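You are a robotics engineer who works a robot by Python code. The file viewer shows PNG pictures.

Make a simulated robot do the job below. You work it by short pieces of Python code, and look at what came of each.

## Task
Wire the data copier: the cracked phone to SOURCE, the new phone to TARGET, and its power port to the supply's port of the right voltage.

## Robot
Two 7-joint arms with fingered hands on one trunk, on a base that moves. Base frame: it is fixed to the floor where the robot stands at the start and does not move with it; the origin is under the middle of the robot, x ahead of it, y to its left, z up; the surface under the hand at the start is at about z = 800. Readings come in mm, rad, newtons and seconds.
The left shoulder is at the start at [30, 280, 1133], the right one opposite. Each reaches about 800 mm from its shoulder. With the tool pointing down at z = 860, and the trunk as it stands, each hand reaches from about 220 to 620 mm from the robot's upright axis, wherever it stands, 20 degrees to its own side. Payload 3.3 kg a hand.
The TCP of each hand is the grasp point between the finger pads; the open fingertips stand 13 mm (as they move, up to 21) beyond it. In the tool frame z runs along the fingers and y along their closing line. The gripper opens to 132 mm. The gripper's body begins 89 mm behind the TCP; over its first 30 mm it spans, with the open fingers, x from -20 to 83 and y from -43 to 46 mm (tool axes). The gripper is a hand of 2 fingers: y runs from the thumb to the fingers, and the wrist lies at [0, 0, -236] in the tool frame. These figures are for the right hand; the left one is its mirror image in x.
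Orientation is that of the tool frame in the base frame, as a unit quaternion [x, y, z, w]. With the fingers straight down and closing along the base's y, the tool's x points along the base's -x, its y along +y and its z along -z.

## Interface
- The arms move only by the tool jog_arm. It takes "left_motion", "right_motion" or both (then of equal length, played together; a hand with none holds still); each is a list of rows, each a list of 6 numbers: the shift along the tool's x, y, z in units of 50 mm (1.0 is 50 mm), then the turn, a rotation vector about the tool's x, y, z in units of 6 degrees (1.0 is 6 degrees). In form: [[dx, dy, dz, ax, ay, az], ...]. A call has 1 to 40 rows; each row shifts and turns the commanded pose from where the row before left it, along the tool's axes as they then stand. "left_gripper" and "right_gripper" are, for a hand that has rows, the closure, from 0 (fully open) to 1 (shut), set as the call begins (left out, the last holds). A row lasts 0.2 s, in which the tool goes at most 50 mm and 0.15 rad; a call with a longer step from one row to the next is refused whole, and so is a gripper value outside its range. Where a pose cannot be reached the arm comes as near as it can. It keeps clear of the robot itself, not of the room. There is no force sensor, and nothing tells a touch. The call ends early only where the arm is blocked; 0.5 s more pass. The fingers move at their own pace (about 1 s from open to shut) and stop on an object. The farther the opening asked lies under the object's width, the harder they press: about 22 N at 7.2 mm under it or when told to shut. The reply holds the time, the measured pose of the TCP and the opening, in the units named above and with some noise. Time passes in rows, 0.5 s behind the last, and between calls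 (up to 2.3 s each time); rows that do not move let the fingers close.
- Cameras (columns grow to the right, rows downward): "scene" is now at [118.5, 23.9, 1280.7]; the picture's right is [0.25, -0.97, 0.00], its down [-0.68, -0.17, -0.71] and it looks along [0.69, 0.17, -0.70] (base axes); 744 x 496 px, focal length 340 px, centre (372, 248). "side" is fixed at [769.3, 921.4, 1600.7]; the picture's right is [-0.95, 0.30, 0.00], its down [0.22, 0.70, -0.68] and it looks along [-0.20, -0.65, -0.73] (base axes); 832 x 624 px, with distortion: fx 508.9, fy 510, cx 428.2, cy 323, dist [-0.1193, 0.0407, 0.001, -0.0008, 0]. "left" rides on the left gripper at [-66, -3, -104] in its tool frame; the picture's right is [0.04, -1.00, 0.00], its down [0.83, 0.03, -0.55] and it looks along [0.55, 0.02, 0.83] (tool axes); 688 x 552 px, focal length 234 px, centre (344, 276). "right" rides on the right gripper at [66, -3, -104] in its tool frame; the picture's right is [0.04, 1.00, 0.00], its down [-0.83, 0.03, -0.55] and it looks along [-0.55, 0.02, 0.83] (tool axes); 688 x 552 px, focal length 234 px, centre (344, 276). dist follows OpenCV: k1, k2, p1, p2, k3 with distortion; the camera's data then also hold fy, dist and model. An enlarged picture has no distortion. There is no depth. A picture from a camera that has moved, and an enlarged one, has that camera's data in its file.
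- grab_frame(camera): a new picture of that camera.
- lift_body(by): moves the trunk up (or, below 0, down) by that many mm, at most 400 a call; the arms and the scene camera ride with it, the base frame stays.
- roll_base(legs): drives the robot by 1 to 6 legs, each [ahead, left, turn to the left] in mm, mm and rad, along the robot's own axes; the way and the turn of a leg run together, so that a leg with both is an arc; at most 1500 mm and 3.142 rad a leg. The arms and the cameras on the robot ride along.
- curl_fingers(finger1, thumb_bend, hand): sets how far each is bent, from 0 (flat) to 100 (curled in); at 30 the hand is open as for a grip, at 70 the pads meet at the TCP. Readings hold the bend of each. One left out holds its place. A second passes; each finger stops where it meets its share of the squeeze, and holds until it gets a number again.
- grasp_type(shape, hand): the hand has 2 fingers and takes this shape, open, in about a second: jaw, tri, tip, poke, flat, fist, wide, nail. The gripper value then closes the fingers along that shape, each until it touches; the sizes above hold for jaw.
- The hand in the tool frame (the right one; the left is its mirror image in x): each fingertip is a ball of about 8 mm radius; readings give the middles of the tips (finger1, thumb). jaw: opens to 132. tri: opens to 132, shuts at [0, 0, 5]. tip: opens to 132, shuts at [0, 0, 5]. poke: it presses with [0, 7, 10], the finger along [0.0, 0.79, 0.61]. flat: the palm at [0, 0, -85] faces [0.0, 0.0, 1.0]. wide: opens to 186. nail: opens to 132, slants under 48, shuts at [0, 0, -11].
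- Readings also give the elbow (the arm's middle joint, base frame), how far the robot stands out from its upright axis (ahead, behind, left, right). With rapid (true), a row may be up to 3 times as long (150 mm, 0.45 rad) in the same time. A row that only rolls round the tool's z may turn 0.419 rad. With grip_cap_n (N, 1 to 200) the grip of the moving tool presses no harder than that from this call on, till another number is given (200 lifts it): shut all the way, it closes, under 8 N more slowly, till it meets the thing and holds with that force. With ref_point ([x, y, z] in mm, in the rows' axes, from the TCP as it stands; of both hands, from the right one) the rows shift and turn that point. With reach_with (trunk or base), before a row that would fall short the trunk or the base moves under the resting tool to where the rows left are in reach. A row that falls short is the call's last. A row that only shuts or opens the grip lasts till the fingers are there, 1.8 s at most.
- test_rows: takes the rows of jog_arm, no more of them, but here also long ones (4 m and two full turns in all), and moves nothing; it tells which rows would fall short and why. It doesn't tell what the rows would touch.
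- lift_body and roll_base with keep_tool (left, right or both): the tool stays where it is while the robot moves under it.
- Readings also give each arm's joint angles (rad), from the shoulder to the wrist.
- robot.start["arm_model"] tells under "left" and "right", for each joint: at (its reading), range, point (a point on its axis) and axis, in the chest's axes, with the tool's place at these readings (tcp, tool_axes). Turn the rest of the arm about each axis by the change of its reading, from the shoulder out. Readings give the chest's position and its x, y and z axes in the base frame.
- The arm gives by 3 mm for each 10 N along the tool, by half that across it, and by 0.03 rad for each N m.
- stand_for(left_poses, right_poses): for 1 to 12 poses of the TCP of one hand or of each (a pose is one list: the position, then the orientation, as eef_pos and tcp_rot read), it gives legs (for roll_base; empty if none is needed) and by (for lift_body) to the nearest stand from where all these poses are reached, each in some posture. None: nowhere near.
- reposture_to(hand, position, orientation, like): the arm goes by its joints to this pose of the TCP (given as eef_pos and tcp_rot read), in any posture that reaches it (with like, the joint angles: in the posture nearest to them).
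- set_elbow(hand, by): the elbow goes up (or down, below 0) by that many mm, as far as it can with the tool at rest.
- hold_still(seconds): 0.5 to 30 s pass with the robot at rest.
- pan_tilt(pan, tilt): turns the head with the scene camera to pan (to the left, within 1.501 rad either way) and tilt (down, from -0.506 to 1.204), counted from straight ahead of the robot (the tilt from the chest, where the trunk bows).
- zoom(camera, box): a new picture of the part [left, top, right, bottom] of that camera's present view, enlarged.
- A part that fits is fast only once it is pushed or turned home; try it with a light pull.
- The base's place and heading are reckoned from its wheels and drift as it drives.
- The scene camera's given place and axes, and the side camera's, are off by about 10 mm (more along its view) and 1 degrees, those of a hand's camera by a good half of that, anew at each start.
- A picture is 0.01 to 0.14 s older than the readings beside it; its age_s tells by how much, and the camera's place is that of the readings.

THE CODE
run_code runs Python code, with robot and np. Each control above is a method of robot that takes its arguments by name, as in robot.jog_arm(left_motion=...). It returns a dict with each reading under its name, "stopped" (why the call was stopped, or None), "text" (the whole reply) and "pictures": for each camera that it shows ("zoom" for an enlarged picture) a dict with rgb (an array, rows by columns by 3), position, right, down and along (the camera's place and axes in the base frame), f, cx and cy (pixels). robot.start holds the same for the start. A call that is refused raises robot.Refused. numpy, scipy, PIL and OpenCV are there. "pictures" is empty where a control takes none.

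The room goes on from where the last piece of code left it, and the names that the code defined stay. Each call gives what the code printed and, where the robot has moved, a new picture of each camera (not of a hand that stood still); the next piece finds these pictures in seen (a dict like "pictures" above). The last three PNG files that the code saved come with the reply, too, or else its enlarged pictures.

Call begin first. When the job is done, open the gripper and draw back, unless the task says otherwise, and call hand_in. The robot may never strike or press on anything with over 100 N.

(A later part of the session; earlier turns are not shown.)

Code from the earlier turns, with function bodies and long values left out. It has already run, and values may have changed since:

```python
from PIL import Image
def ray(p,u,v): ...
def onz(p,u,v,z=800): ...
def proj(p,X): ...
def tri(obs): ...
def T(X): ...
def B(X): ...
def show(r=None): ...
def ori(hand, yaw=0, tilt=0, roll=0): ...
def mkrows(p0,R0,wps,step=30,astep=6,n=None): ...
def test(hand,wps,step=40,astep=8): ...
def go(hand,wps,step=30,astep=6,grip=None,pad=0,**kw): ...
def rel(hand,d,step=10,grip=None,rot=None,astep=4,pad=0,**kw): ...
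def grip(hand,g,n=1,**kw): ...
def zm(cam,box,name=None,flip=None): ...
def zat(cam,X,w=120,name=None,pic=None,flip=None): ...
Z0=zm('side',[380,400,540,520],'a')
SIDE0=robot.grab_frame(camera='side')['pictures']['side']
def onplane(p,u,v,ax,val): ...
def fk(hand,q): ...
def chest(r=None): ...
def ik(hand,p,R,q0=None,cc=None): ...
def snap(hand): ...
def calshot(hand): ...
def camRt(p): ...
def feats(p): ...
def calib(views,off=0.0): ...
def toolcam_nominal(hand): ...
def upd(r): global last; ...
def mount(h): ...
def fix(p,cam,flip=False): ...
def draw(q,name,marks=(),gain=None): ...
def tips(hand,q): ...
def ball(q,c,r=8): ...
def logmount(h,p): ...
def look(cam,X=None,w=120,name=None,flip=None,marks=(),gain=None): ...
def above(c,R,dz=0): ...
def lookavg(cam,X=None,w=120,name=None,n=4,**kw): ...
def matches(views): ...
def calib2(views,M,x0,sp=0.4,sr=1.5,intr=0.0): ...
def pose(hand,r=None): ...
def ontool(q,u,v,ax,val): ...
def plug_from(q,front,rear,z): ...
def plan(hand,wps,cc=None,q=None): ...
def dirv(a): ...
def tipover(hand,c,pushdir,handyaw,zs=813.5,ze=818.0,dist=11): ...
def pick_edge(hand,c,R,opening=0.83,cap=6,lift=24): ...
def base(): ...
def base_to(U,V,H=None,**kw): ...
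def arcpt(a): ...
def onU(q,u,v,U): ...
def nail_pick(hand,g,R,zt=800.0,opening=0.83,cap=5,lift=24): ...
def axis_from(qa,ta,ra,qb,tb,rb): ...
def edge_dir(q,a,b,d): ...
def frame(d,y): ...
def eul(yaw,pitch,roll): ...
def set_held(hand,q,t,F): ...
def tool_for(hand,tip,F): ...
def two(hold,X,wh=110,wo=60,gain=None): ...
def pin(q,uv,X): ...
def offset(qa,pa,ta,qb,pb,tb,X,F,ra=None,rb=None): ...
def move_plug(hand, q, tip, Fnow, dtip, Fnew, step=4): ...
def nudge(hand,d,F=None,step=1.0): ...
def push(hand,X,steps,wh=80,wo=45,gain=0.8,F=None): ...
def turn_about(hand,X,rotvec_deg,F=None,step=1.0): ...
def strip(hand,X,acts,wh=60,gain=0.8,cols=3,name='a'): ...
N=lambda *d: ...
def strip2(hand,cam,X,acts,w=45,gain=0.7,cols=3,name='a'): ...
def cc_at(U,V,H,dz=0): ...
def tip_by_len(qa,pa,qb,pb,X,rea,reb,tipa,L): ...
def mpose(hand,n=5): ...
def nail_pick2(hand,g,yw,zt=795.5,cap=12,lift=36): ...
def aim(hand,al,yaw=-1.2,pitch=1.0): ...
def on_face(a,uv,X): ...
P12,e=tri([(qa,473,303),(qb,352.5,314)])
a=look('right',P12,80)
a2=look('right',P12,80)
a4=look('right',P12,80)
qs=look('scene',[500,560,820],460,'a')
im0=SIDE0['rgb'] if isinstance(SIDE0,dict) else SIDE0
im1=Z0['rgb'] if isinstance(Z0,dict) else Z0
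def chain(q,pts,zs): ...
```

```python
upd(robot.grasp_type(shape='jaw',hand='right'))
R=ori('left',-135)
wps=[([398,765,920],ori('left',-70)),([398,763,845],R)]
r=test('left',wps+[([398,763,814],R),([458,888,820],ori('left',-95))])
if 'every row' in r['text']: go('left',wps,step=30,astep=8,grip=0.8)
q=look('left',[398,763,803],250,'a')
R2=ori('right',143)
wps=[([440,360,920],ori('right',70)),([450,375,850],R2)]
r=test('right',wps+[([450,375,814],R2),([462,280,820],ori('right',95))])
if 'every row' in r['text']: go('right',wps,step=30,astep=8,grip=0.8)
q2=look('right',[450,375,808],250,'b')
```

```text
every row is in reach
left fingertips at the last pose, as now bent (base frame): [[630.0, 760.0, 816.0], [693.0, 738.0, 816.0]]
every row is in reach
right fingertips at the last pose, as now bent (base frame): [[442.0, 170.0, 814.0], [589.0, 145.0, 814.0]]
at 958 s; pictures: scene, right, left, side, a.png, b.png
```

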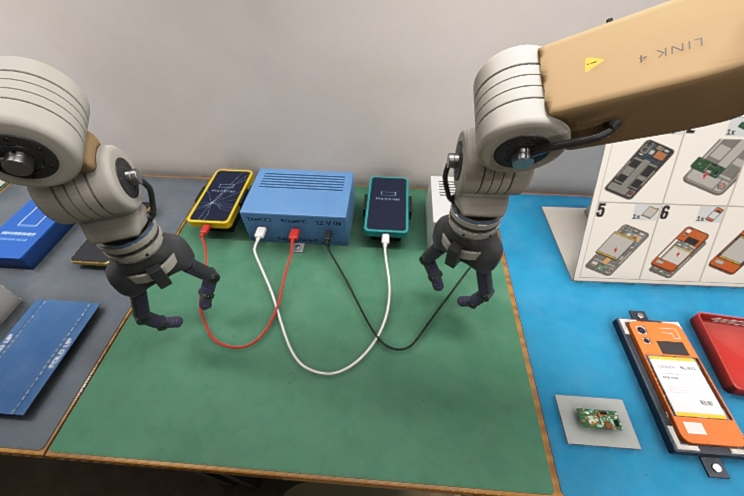

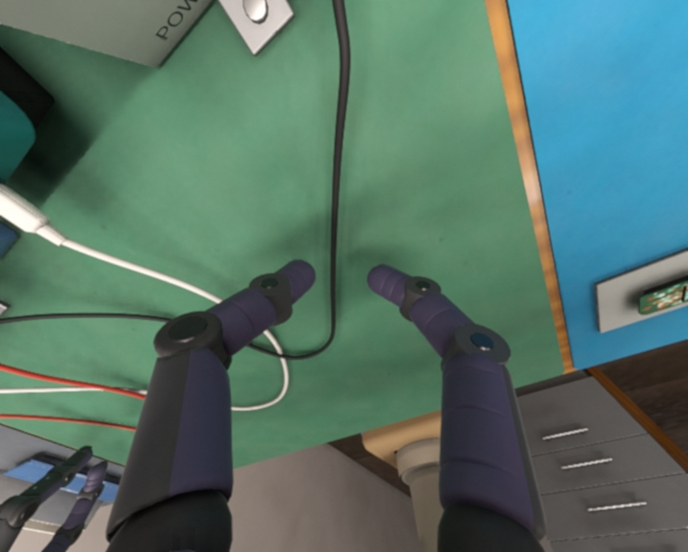

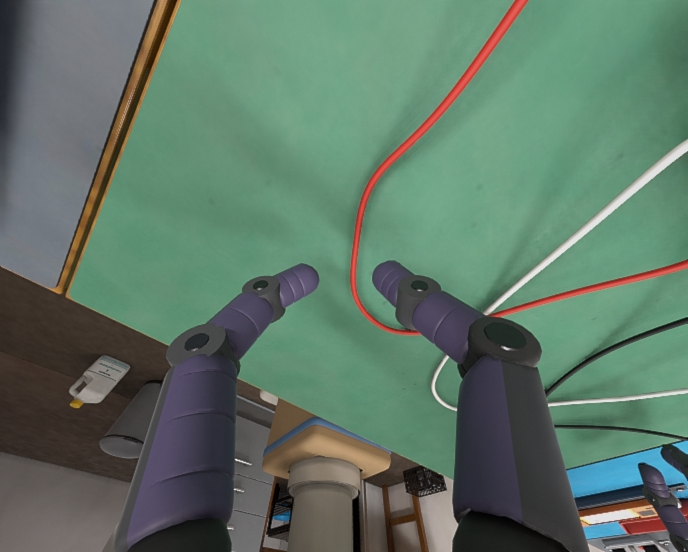

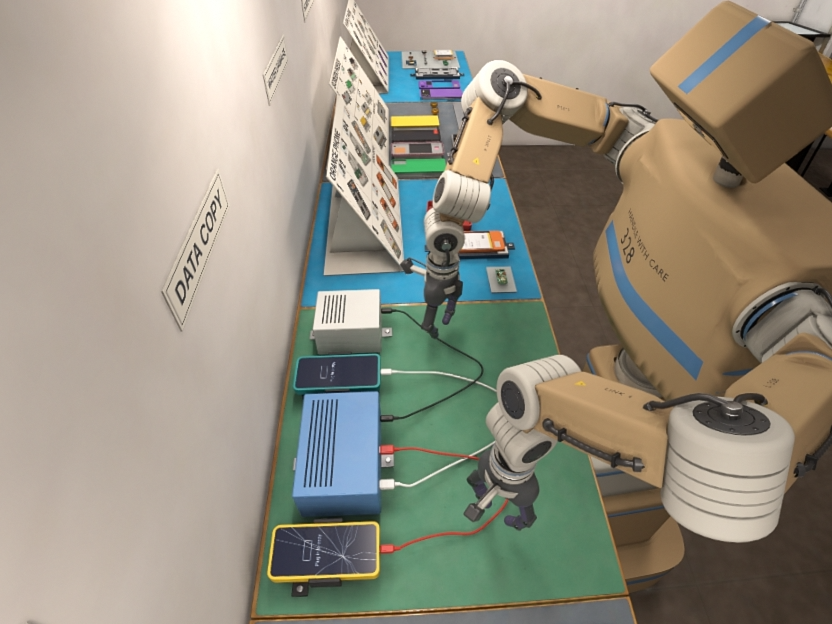

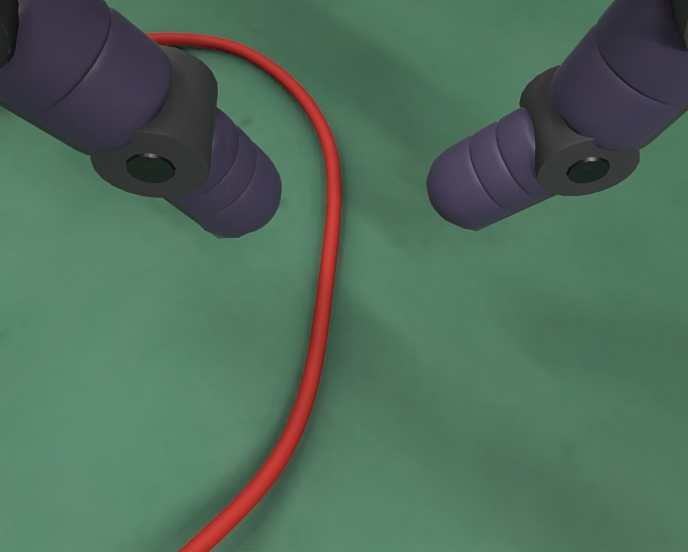

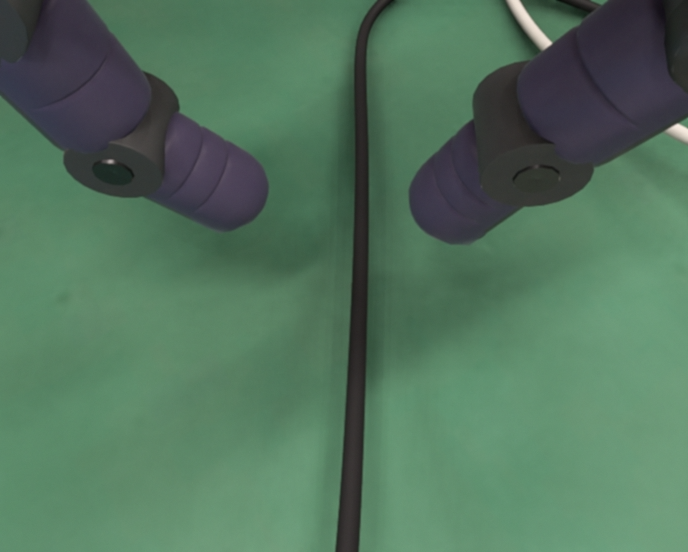

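```python
m=onz(q,325,285,z=802); print(m)
go('left',[([m[0],m[1],828],R),([m[0],m[1],814],R)],step=8,grip=0.85)
grip('left',1.0,n=5,grip_cap_n=5)
go('left',[([430,830,816],ori('left',-115)),([448,865,816],ori('left',-102))],step=10,astep=4)
m2=onz(q2,360,280,z=806); print(m2)
go('right',[([m2[0],m2[1],828],R2),([m2[0],m2[1],814],R2)],step=8,grip=0.85)
grip('right',1.0,n=5,grip_cap_n=5)
go('right',[([460,335,816],ori('right',120)),([466,305,816],ori('right',105))],step=10,astep=4)
qs=look('scene',[480,580,820],560,'a')
```

```text
[402.4 760.9 802. ]
[452.2 378.2 806. ]
at 969 s; pictures: scene, right, left, side, a.png
```

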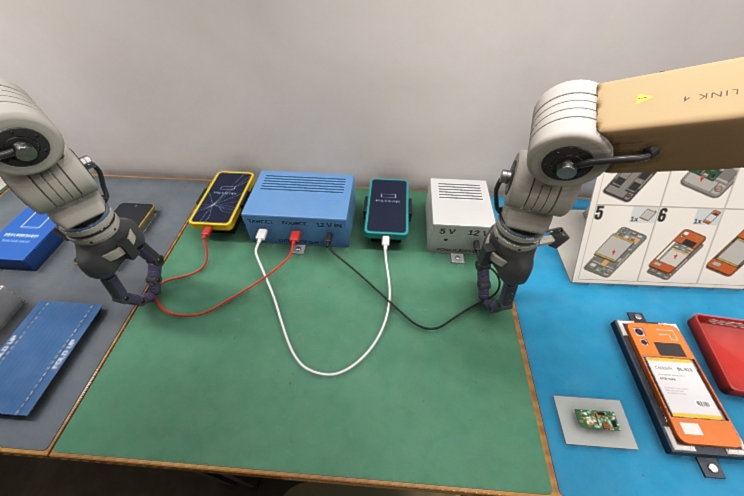

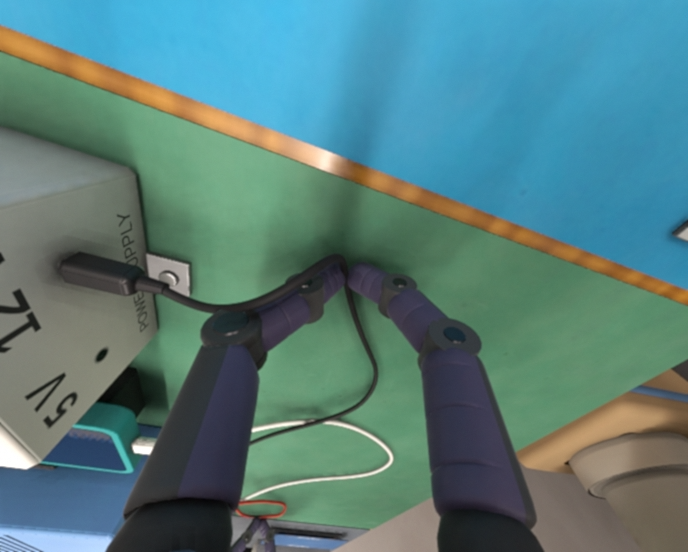

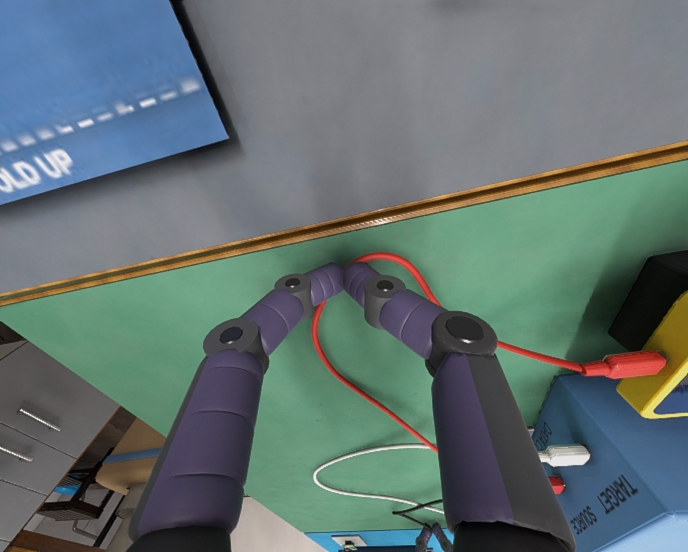

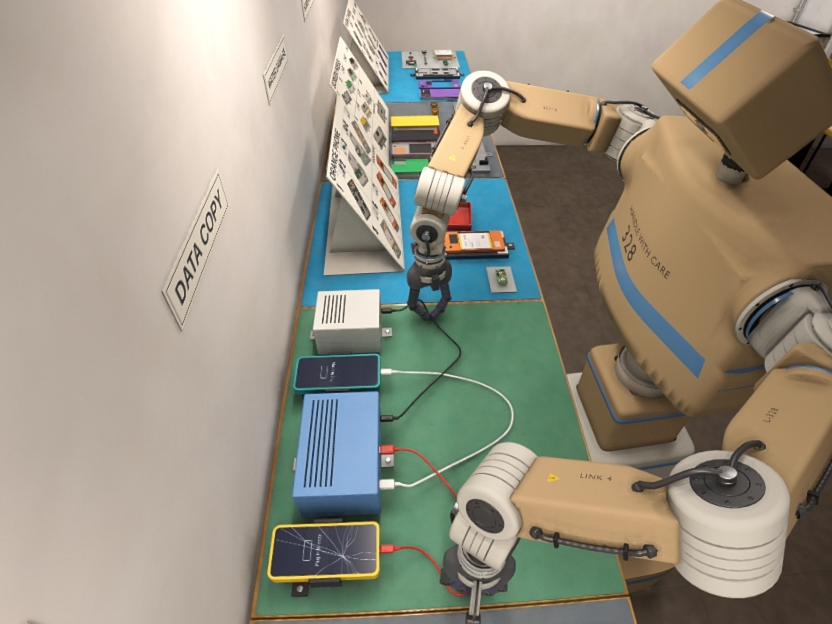

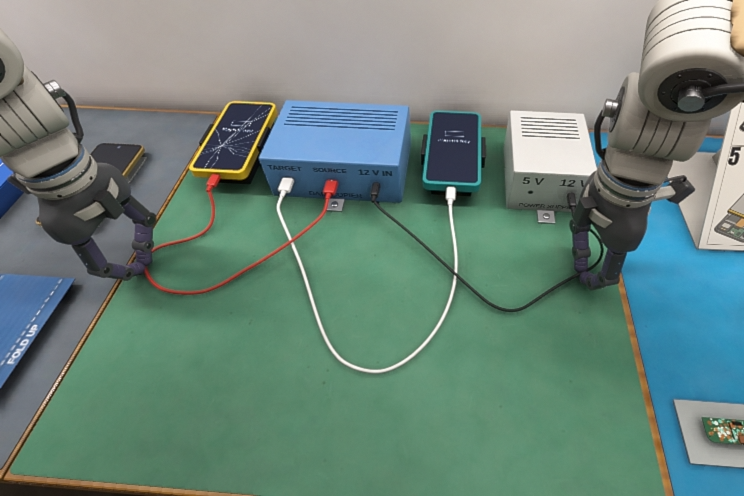

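```python
go('left',[([470,885,816],ori('left',-105))],step=8,astep=4)
go('right',[([474,280,816],ori('right',105))],step=8,astep=4)
q1=look('scene',[480,580,820],560)
grip('left',0.85,n=4); grip('right',0.85,n=4)
rel('left',[0,0,25],step=8); rel('right',[0,12,14],step=6)
qa=look('right',None,name='b')
qs=look('scene',[480,580,820],560,'a')
```

```text
at 978 s; pictures: scene, right, left, side, b.png, a.png
```

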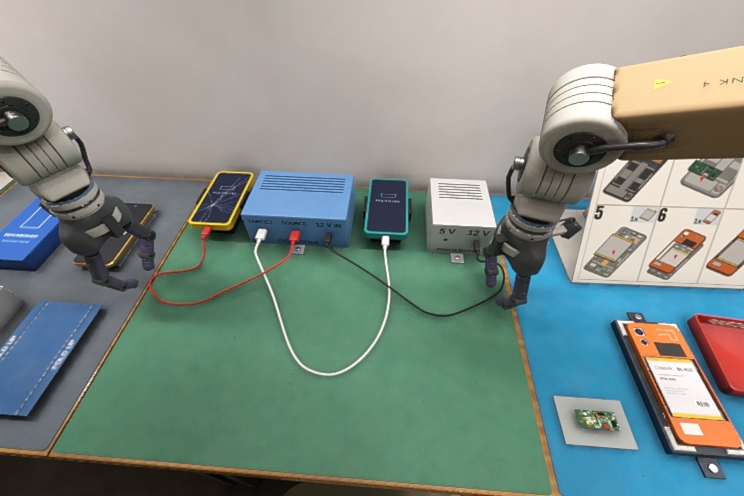

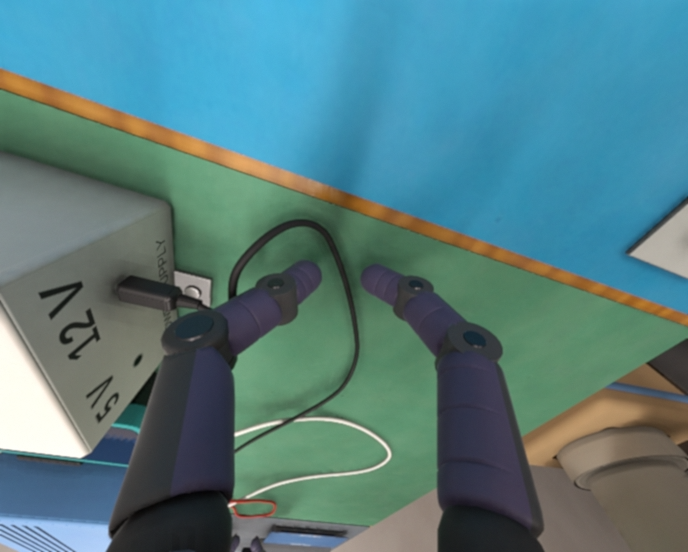

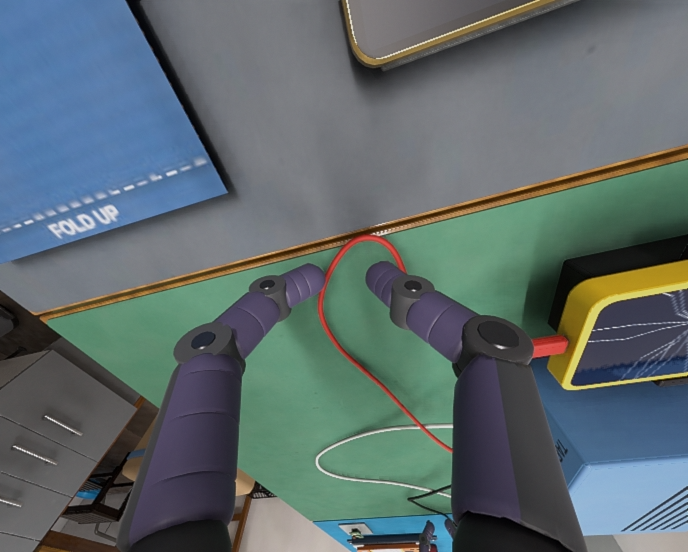

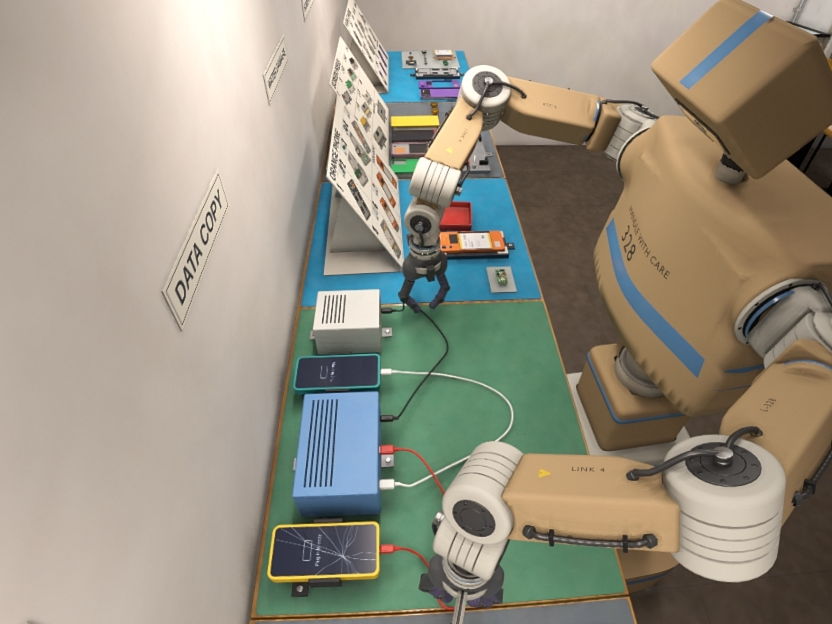

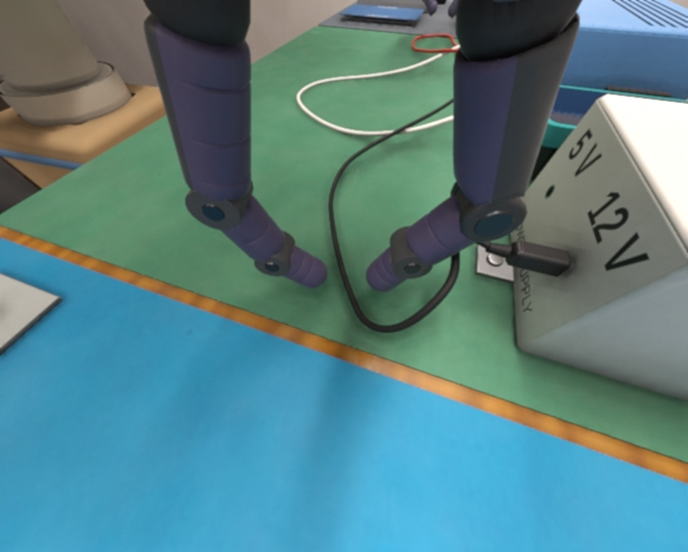

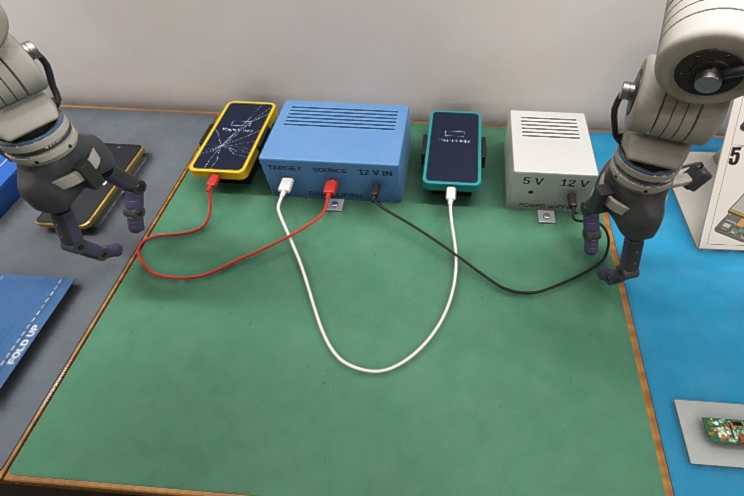

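```python
rel('right',[0,0,60],step=15); rel('left',[0,0,40],step=20)
Rr=ori('right',163); Rl=ori('left',-153)
wps=[([410,470,890],Rr),([407,474,850],Rr)]
r=test('right',wps+[([407,474,814],Rr),([470,470,816],ori('right',105))])
if 'every row' in r['text']: go('right',wps,step=30,astep=8,grip=0.82)
wps=[([410,650,890],Rl),([408,642,850],Rl)]
r=test('left',wps+[([408,642,814],Rl),([470,715,816],ori('left',-105))])
if 'every row' in r['text']: go('left',wps,step=30,astep=8,grip=0.82)
q=look('left',[408,642,803],250,'a'); q2=look('right',[407,474,803],250,'b')
```

```text
every row is in reach
right fingertips at the last pose, as now bent (base frame): [[552.0, 341.0, 812.0], [588.0, 342.0, 812.0]]
every row is in reach
left fingertips at the last pose, as now bent (base frame): [[615.0, 587.0, 813.0], [647.0, 569.0, 813.0]]
at 985 s; pictures: scene, right, left, side, a.png, b.png
```

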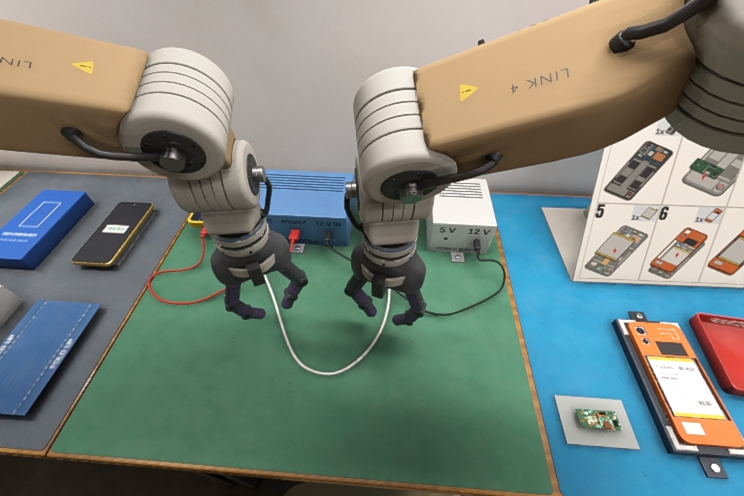

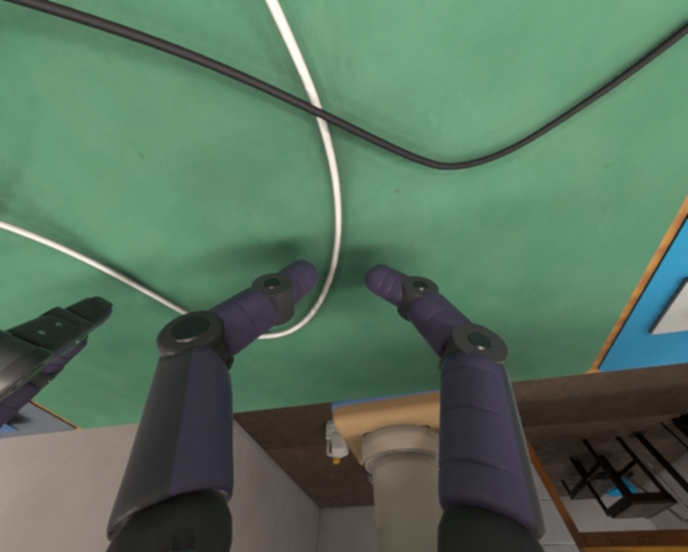

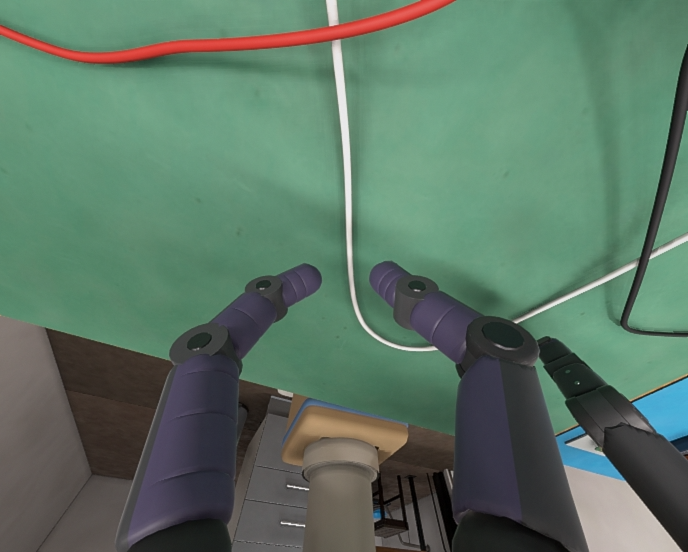

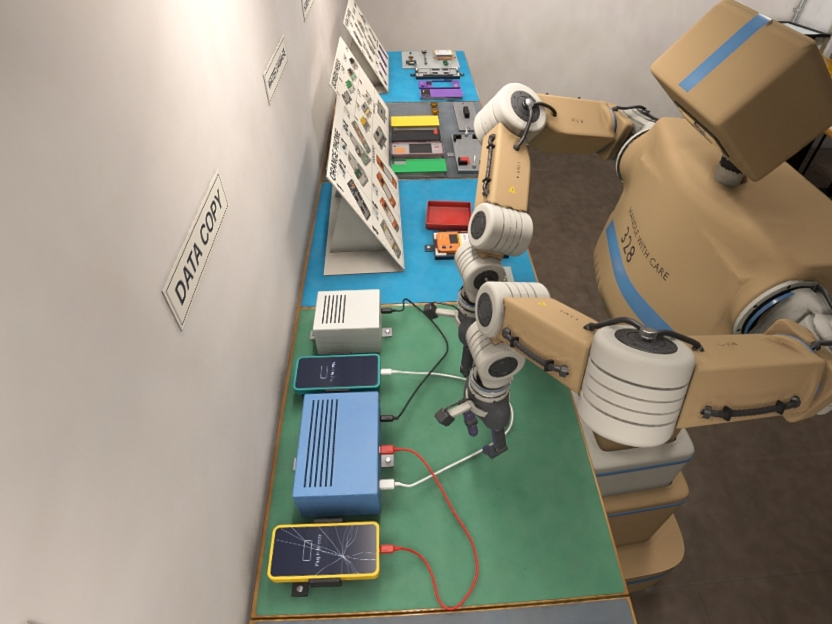

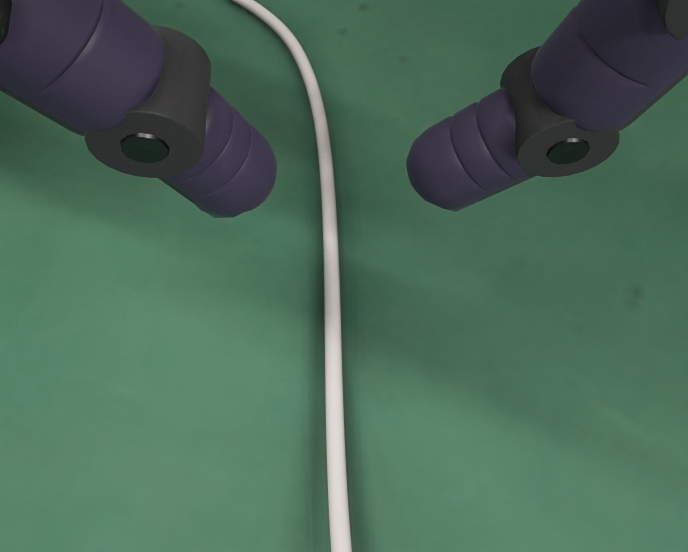

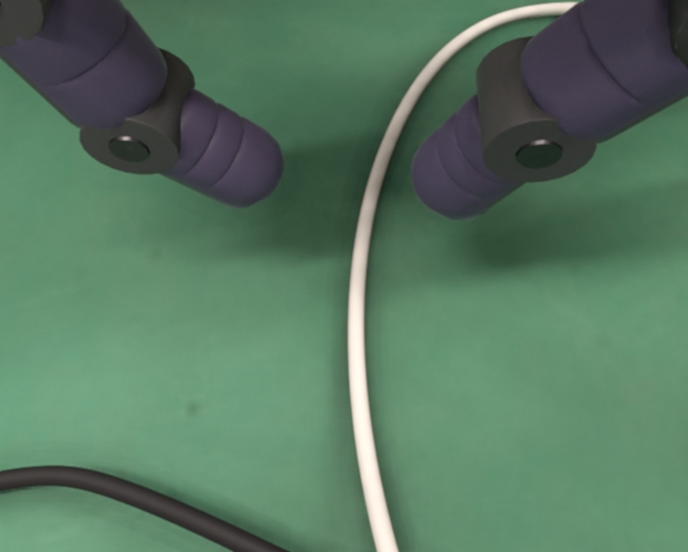

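```python
show()
import inspect
r=robot.grab_frame(camera='scene'); 
from PIL import Image
Image.fromarray(r['pictures']['scene']['rgb']).save('scene_now.png')
r=robot.grab_frame(camera='side'); 
Image.fromarray(r['pictures']['side']['rgb']).save('side_now.png')
print(pose('right'), pose('left'))
```

```text
left T [406.7 640.1 852. ] x [-0.892, -0.452, 0.006] z [-0.006, -0.002, -1.0] open 25.1 q [1.892, 0.223, -2.018, 1.716, -1.152, 0.222, -1.25] elb [ 315.   812.5 1234. ]
right T [405.4 474.2 850.6] x [0.956, -0.293, 0.001] z [0.002, 0.002, -1.0] open 24.3 q [1.944, -0.201, -2.105, 1.452, -1.002, 0.389, -1.112] elb [ 330.5  291.7 1244.2]
t 985.4 base [ 28.6 475.2] 3.03 chest [  38.6  476.5 1161.6] travel [-446.0, 315.0]
(array([404.9, 473.6, 850.8]), array([[ 1. , -0.3,  0. ],
       [-0.3, -1. ,  0. ],
       [ 0. , -0. , -1. ]])) (array([406.7, 640.9, 851.7]), array([[-0.9, -0.5, -0. ],
       [-0.5,  0.9, -0. ],
       [ 0. , -0. , -1. ]]))
at 985 s; pictures: scene_now.png, side_now.png
```

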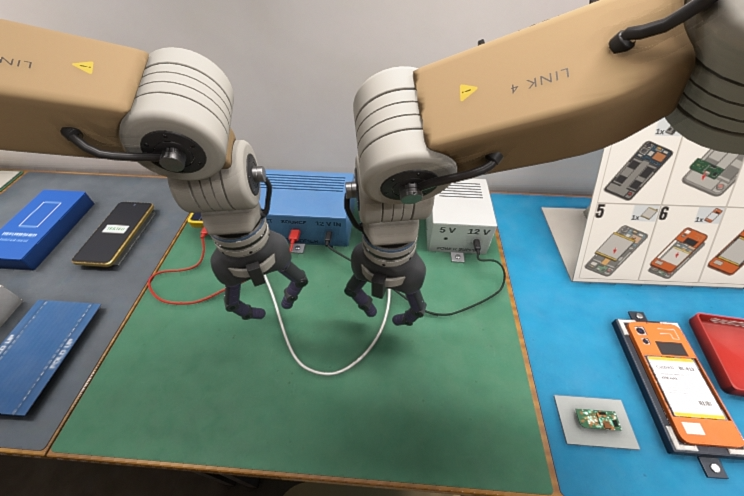

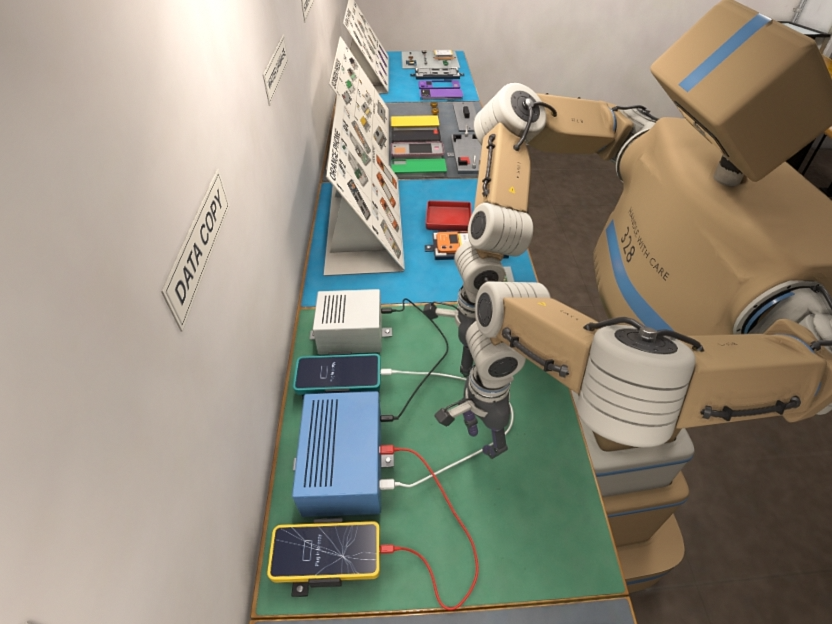

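```python
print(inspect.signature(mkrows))
pr,Rr_=pose('right'); pl,Rl_=pose('left')
go('right',[(np.array([pr[0],pr[1],826.]),Rr_)],step=12,grip=0.83)
go('left',[(np.array([pl[0],pl[1],826.]),Rl_)],step=12,grip=0.83)
show()
q2=look('right',np.array([pr[0],pr[1],803.]),w=120,name='r1',marks=[np.array([pr[0],pr[1],803.])])
q=look('left',np.array([pl[0],pl[1],803.]),w=120,name='l1',marks=[np.array([pl[0],pl[1],803.])])
```

```text
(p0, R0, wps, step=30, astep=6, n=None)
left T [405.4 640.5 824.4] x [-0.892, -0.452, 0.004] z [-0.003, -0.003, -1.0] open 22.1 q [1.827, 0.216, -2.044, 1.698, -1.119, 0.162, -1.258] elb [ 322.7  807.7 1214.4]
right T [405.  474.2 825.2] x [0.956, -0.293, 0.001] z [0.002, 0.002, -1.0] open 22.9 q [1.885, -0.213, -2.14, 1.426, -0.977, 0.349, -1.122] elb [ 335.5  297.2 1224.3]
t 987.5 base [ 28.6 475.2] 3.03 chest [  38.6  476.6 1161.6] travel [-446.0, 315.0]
at 987 s; pictures: scene, right, left, side, r1.png, l1.png
```

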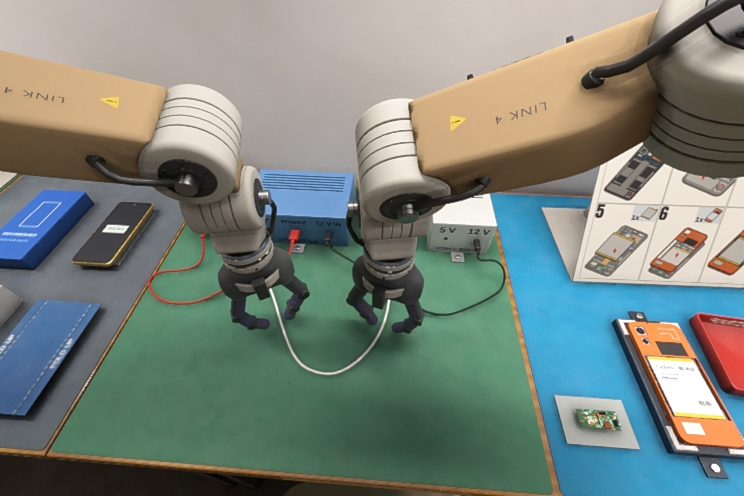

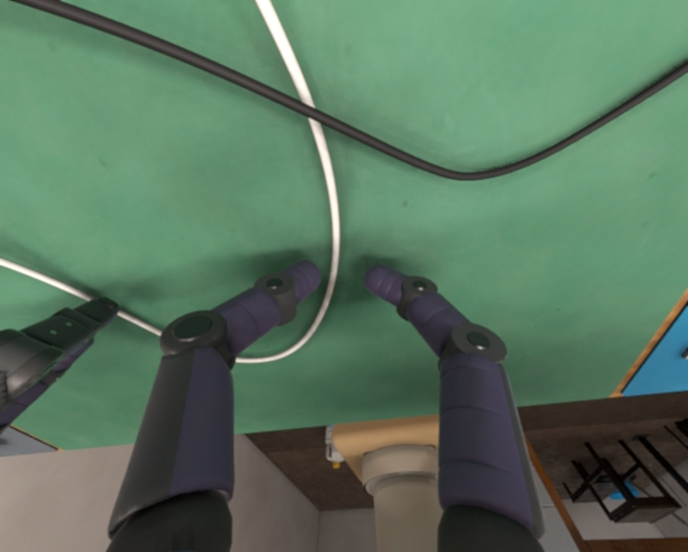

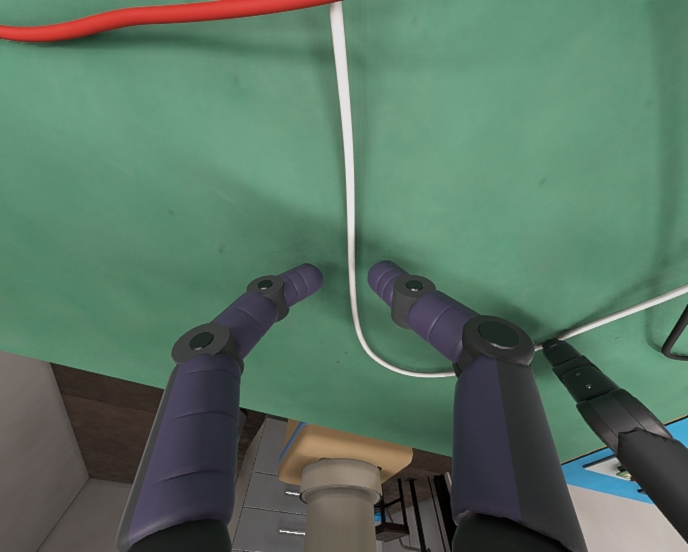

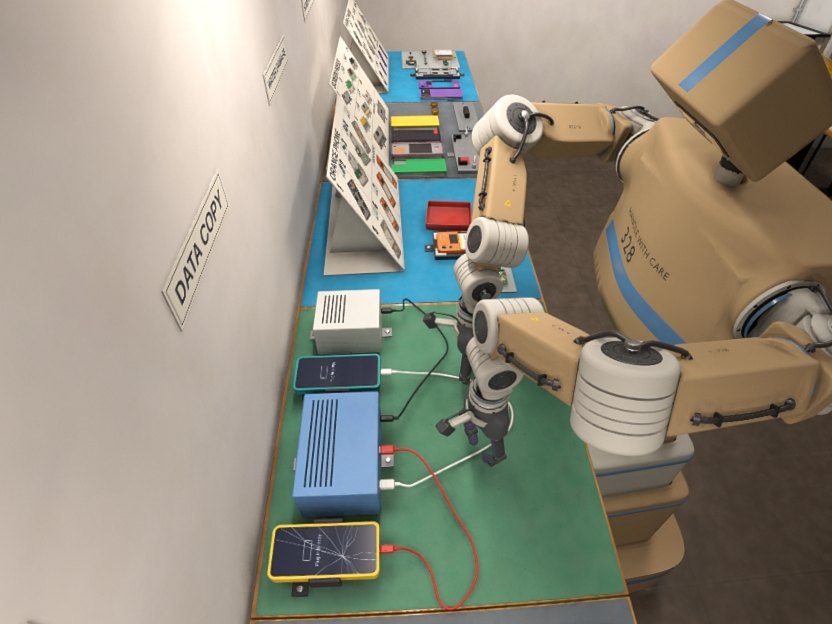

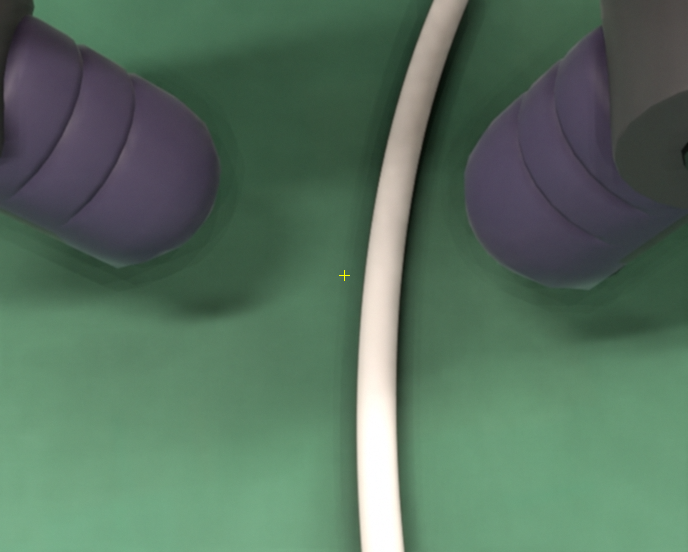

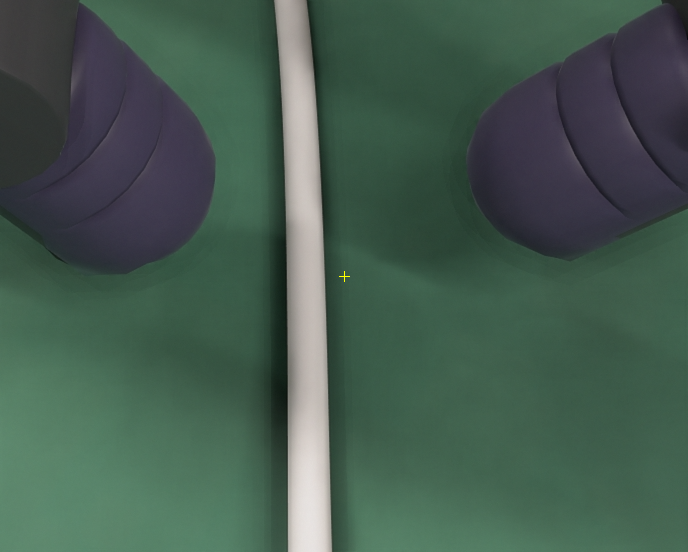

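```python
pr,Rr_=pose('right'); pl,Rl_=pose('left')
# centre on the cord
go('right',[(np.array([pr[0]+1,pr[1]+3,814.]),Rr_)],step=6,grip=0.83)
go('left',[(np.array([pl[0]+1.5,pl[1]-3,814.5]),Rl_)],step=6,grip=0.83)
grip('right',1.0,n=5,grip_cap_n=5)
grip('left',1.0,n=5,grip_cap_n=5)
show()
pr,_=pose('right'); pl,_=pose('left')
q2=look('right',np.array([pr[0],pr[1],803.]),w=120,name='r1')
q=look('left',np.array([pl[0],pl[1],803.]),w=120,name='l1')
```

```text
left T [406.  638.  815.3] x [-0.892, -0.452, 0.004] z [-0.003, -0.003, -1.0] open 0.0 q [1.803, 0.199, -2.054, 1.669, -1.107, 0.148, -1.269] elb [ 325.1  802.7 1207.8]
right T [406.9 477.1 814.5] x [0.956, -0.293, 0.002] z [0.002, -0.0, -1.0] open 0.2 q [1.857, -0.234, -2.159, 1.388, -0.969, 0.344, -1.134] elb [ 333.3  303.  1215. ]
t 993.3 base [ 28.6 475.2] 3.03 chest [  38.3  476.4 1161.6] travel [-446.0, 315.0]
at 993 s; pictures: scene, right, left, side, r1.png, l1.png
```

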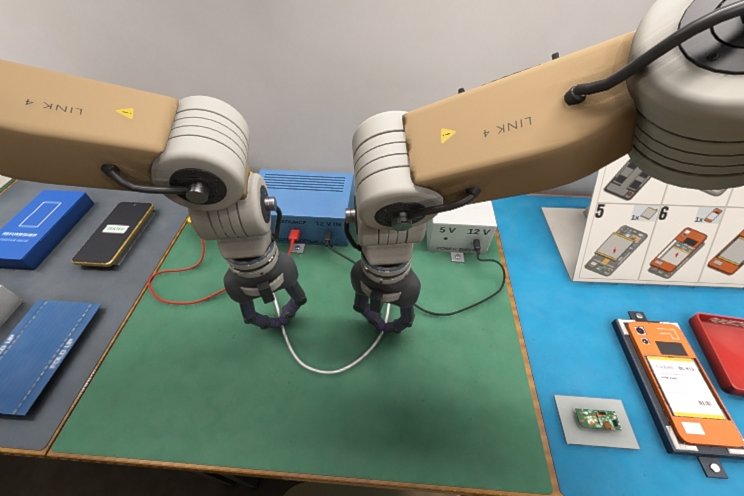

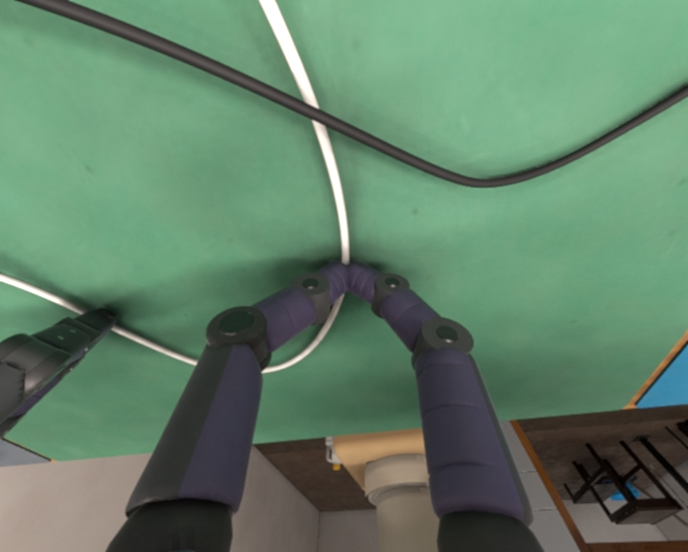

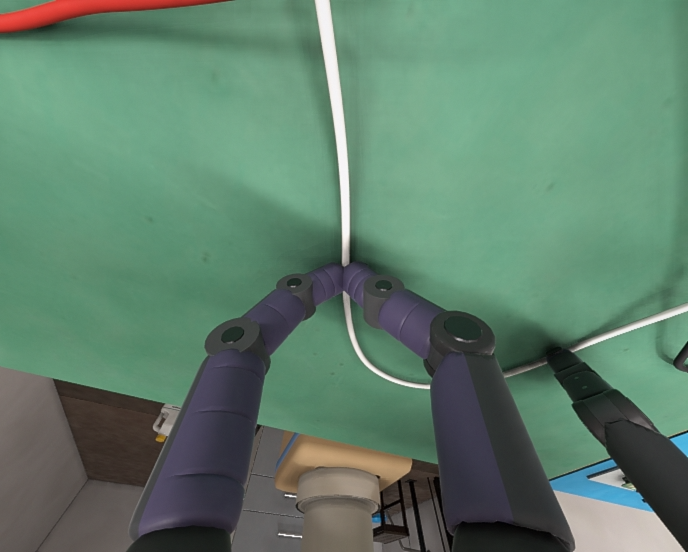

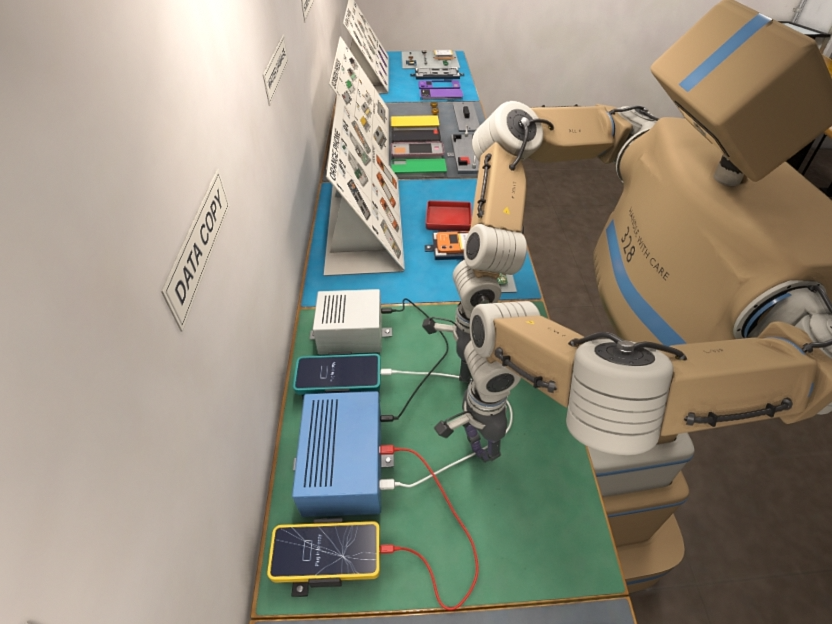

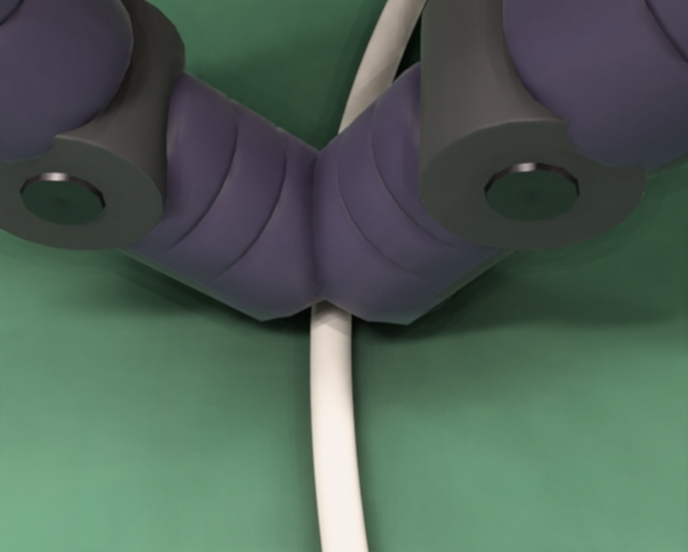

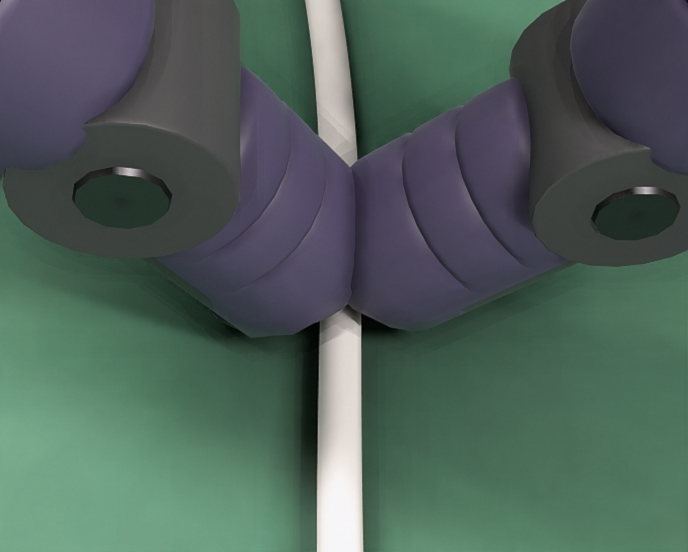

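```python
def both(wr,wl,n,**kw):
    pr,Rr_=pose('right'); pl,Rl_=pose('left')
    a=mkrows(pr,Rr_,wr,n=n); b=mkrows(pl,Rl_,wl,n=n)
    return a,b
a,b=both([(np.array([440,468,814.5]),ori('right',135))],[(np.array([440,678,815.3]),ori('left',-130))],10)
print(type(a),len(a),len(b)); print(np.array(a[0] if isinstance(a,tuple) else a).round(2)[:3])
```

```text
<class 'list'> 10 10
[[ 0.1 -0.   0.  -0.  -0.   0.5]
 [ 0.1 -0.   0.  -0.  -0.   0.5]
 [ 0.1 -0.   0.  -0.  -0.   0.5]]
at 993 s; pictures: none, as the robot has not moved
```

```python
pr0,_=pose('right'); pl0,_=pose('left')
prT=np.array([470,470,814.5]); plT=np.array([470,715,815.3])
def stepboth(f):
    go('right',[(pr0+(prT-pr0)*f,ori('right',163+(105-163)*f))],step=8,astep=5)
    go('left',[(pl0+(plT-pl0)*f,ori('left',-153+(-105+153)*f))],step=8,astep=5)
for f in (0.25,0.5): stepboth(f)
show()
```

```text
left T [438.3 676.6 814.1] x [-0.63, -0.777, 0.001] z [-0.003, 0.001, -1.0] open 0.0 q [1.773, 0.271, -2.04, 1.527, -1.154, 0.176, -1.049] elb [ 318.7  825.1 1198.5]
right T [437.7 474.9 815.9] x [0.698, -0.716, -0.002] z [-0.002, 0.001, -1.0] open 0.2 q [1.784, -0.243, -2.124, 1.171, -1.072, 0.38, -0.827] elb [ 338.   302.6 1198.2]
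t 997.7 base [ 28.6 475.2] 3.03 chest [  38.   476.8 1161.7] travel [-446.0, 315.0]
at 998 s; pictures: scene, right, left, side
```

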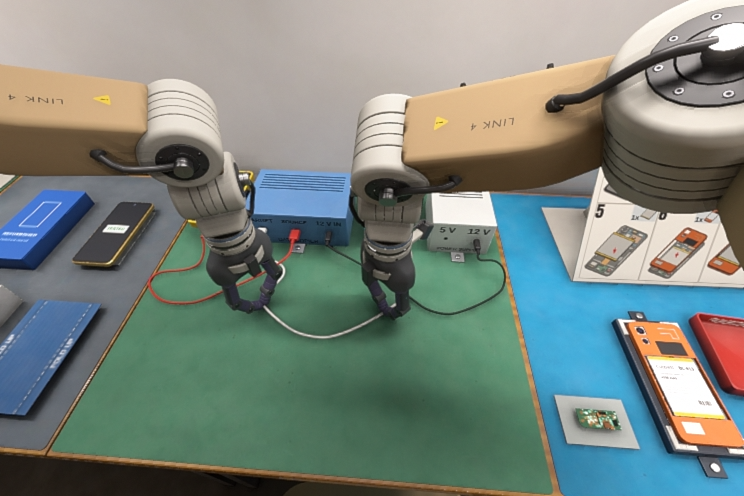

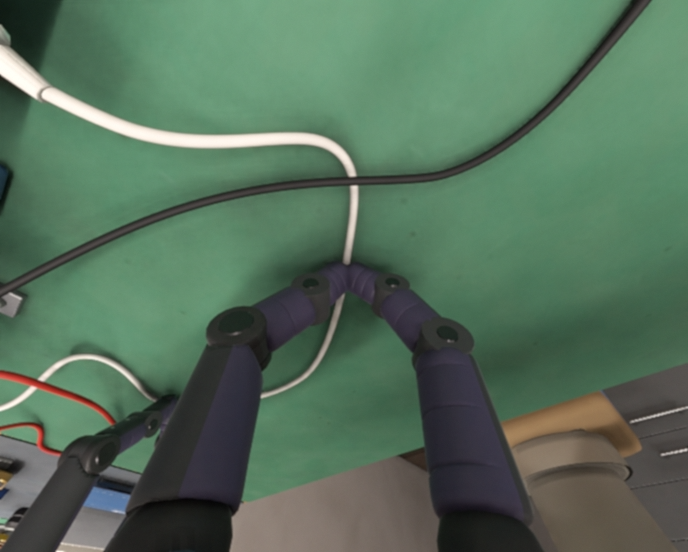

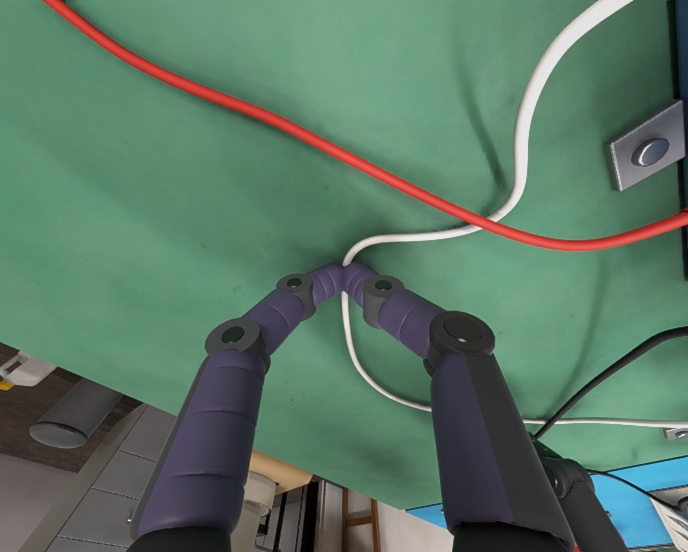

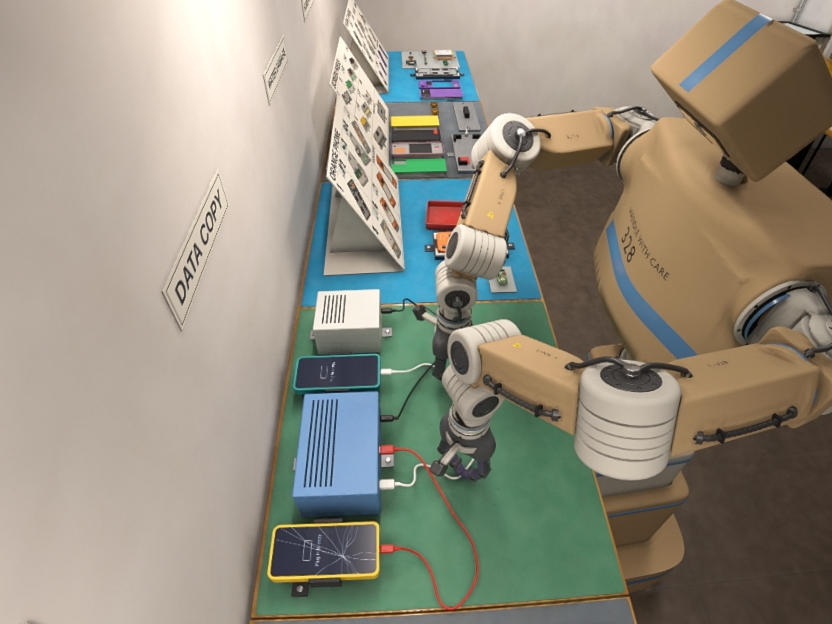

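```python
go('left',[(np.array([448,702,815.3]),ori('left',-115))],step=8,astep=5)
go('right',[(np.array([458,476,814.5]),ori('right',115))],step=8,astep=5)
go('left',[(np.array([472,720,815.3]),ori('left',-105))],step=8,astep=5)
go('right',[(np.array([474,478,814.5]),ori('right',105))],step=8,astep=5)
show()
```

```text
NOTE ["right hand out of reach, approached as far as the arm can: row 2 (row 2: the arm would meet the robot's body; short by 8.0 mm and 0.087 rad)"]
left T [472.1 720.1 814.6] x [-0.256, -0.967, 0.003] z [-0.003, -0.003, -1.0] open 0.0 q [1.738, 0.318, -2.025, 1.333, -1.196, 0.216, -0.857] elb [ 317.   837.2 1186.4]
right T [465.3 478.5 814.4] x [0.355, -0.935, -0.001] z [-0.002, 0.001, -1.0] open 0.2 q [1.721, -0.304, -2.117, 0.916, -1.152, 0.429, -0.597] elb [ 332.1  320.1 1179.2]
t 1001.8 base [ 28.6 475.2] 3.03 chest [  37.2  476.1 1162.7] travel [-446.0, 315.0]
at 1002 s; pictures: scene, right, left, side
```

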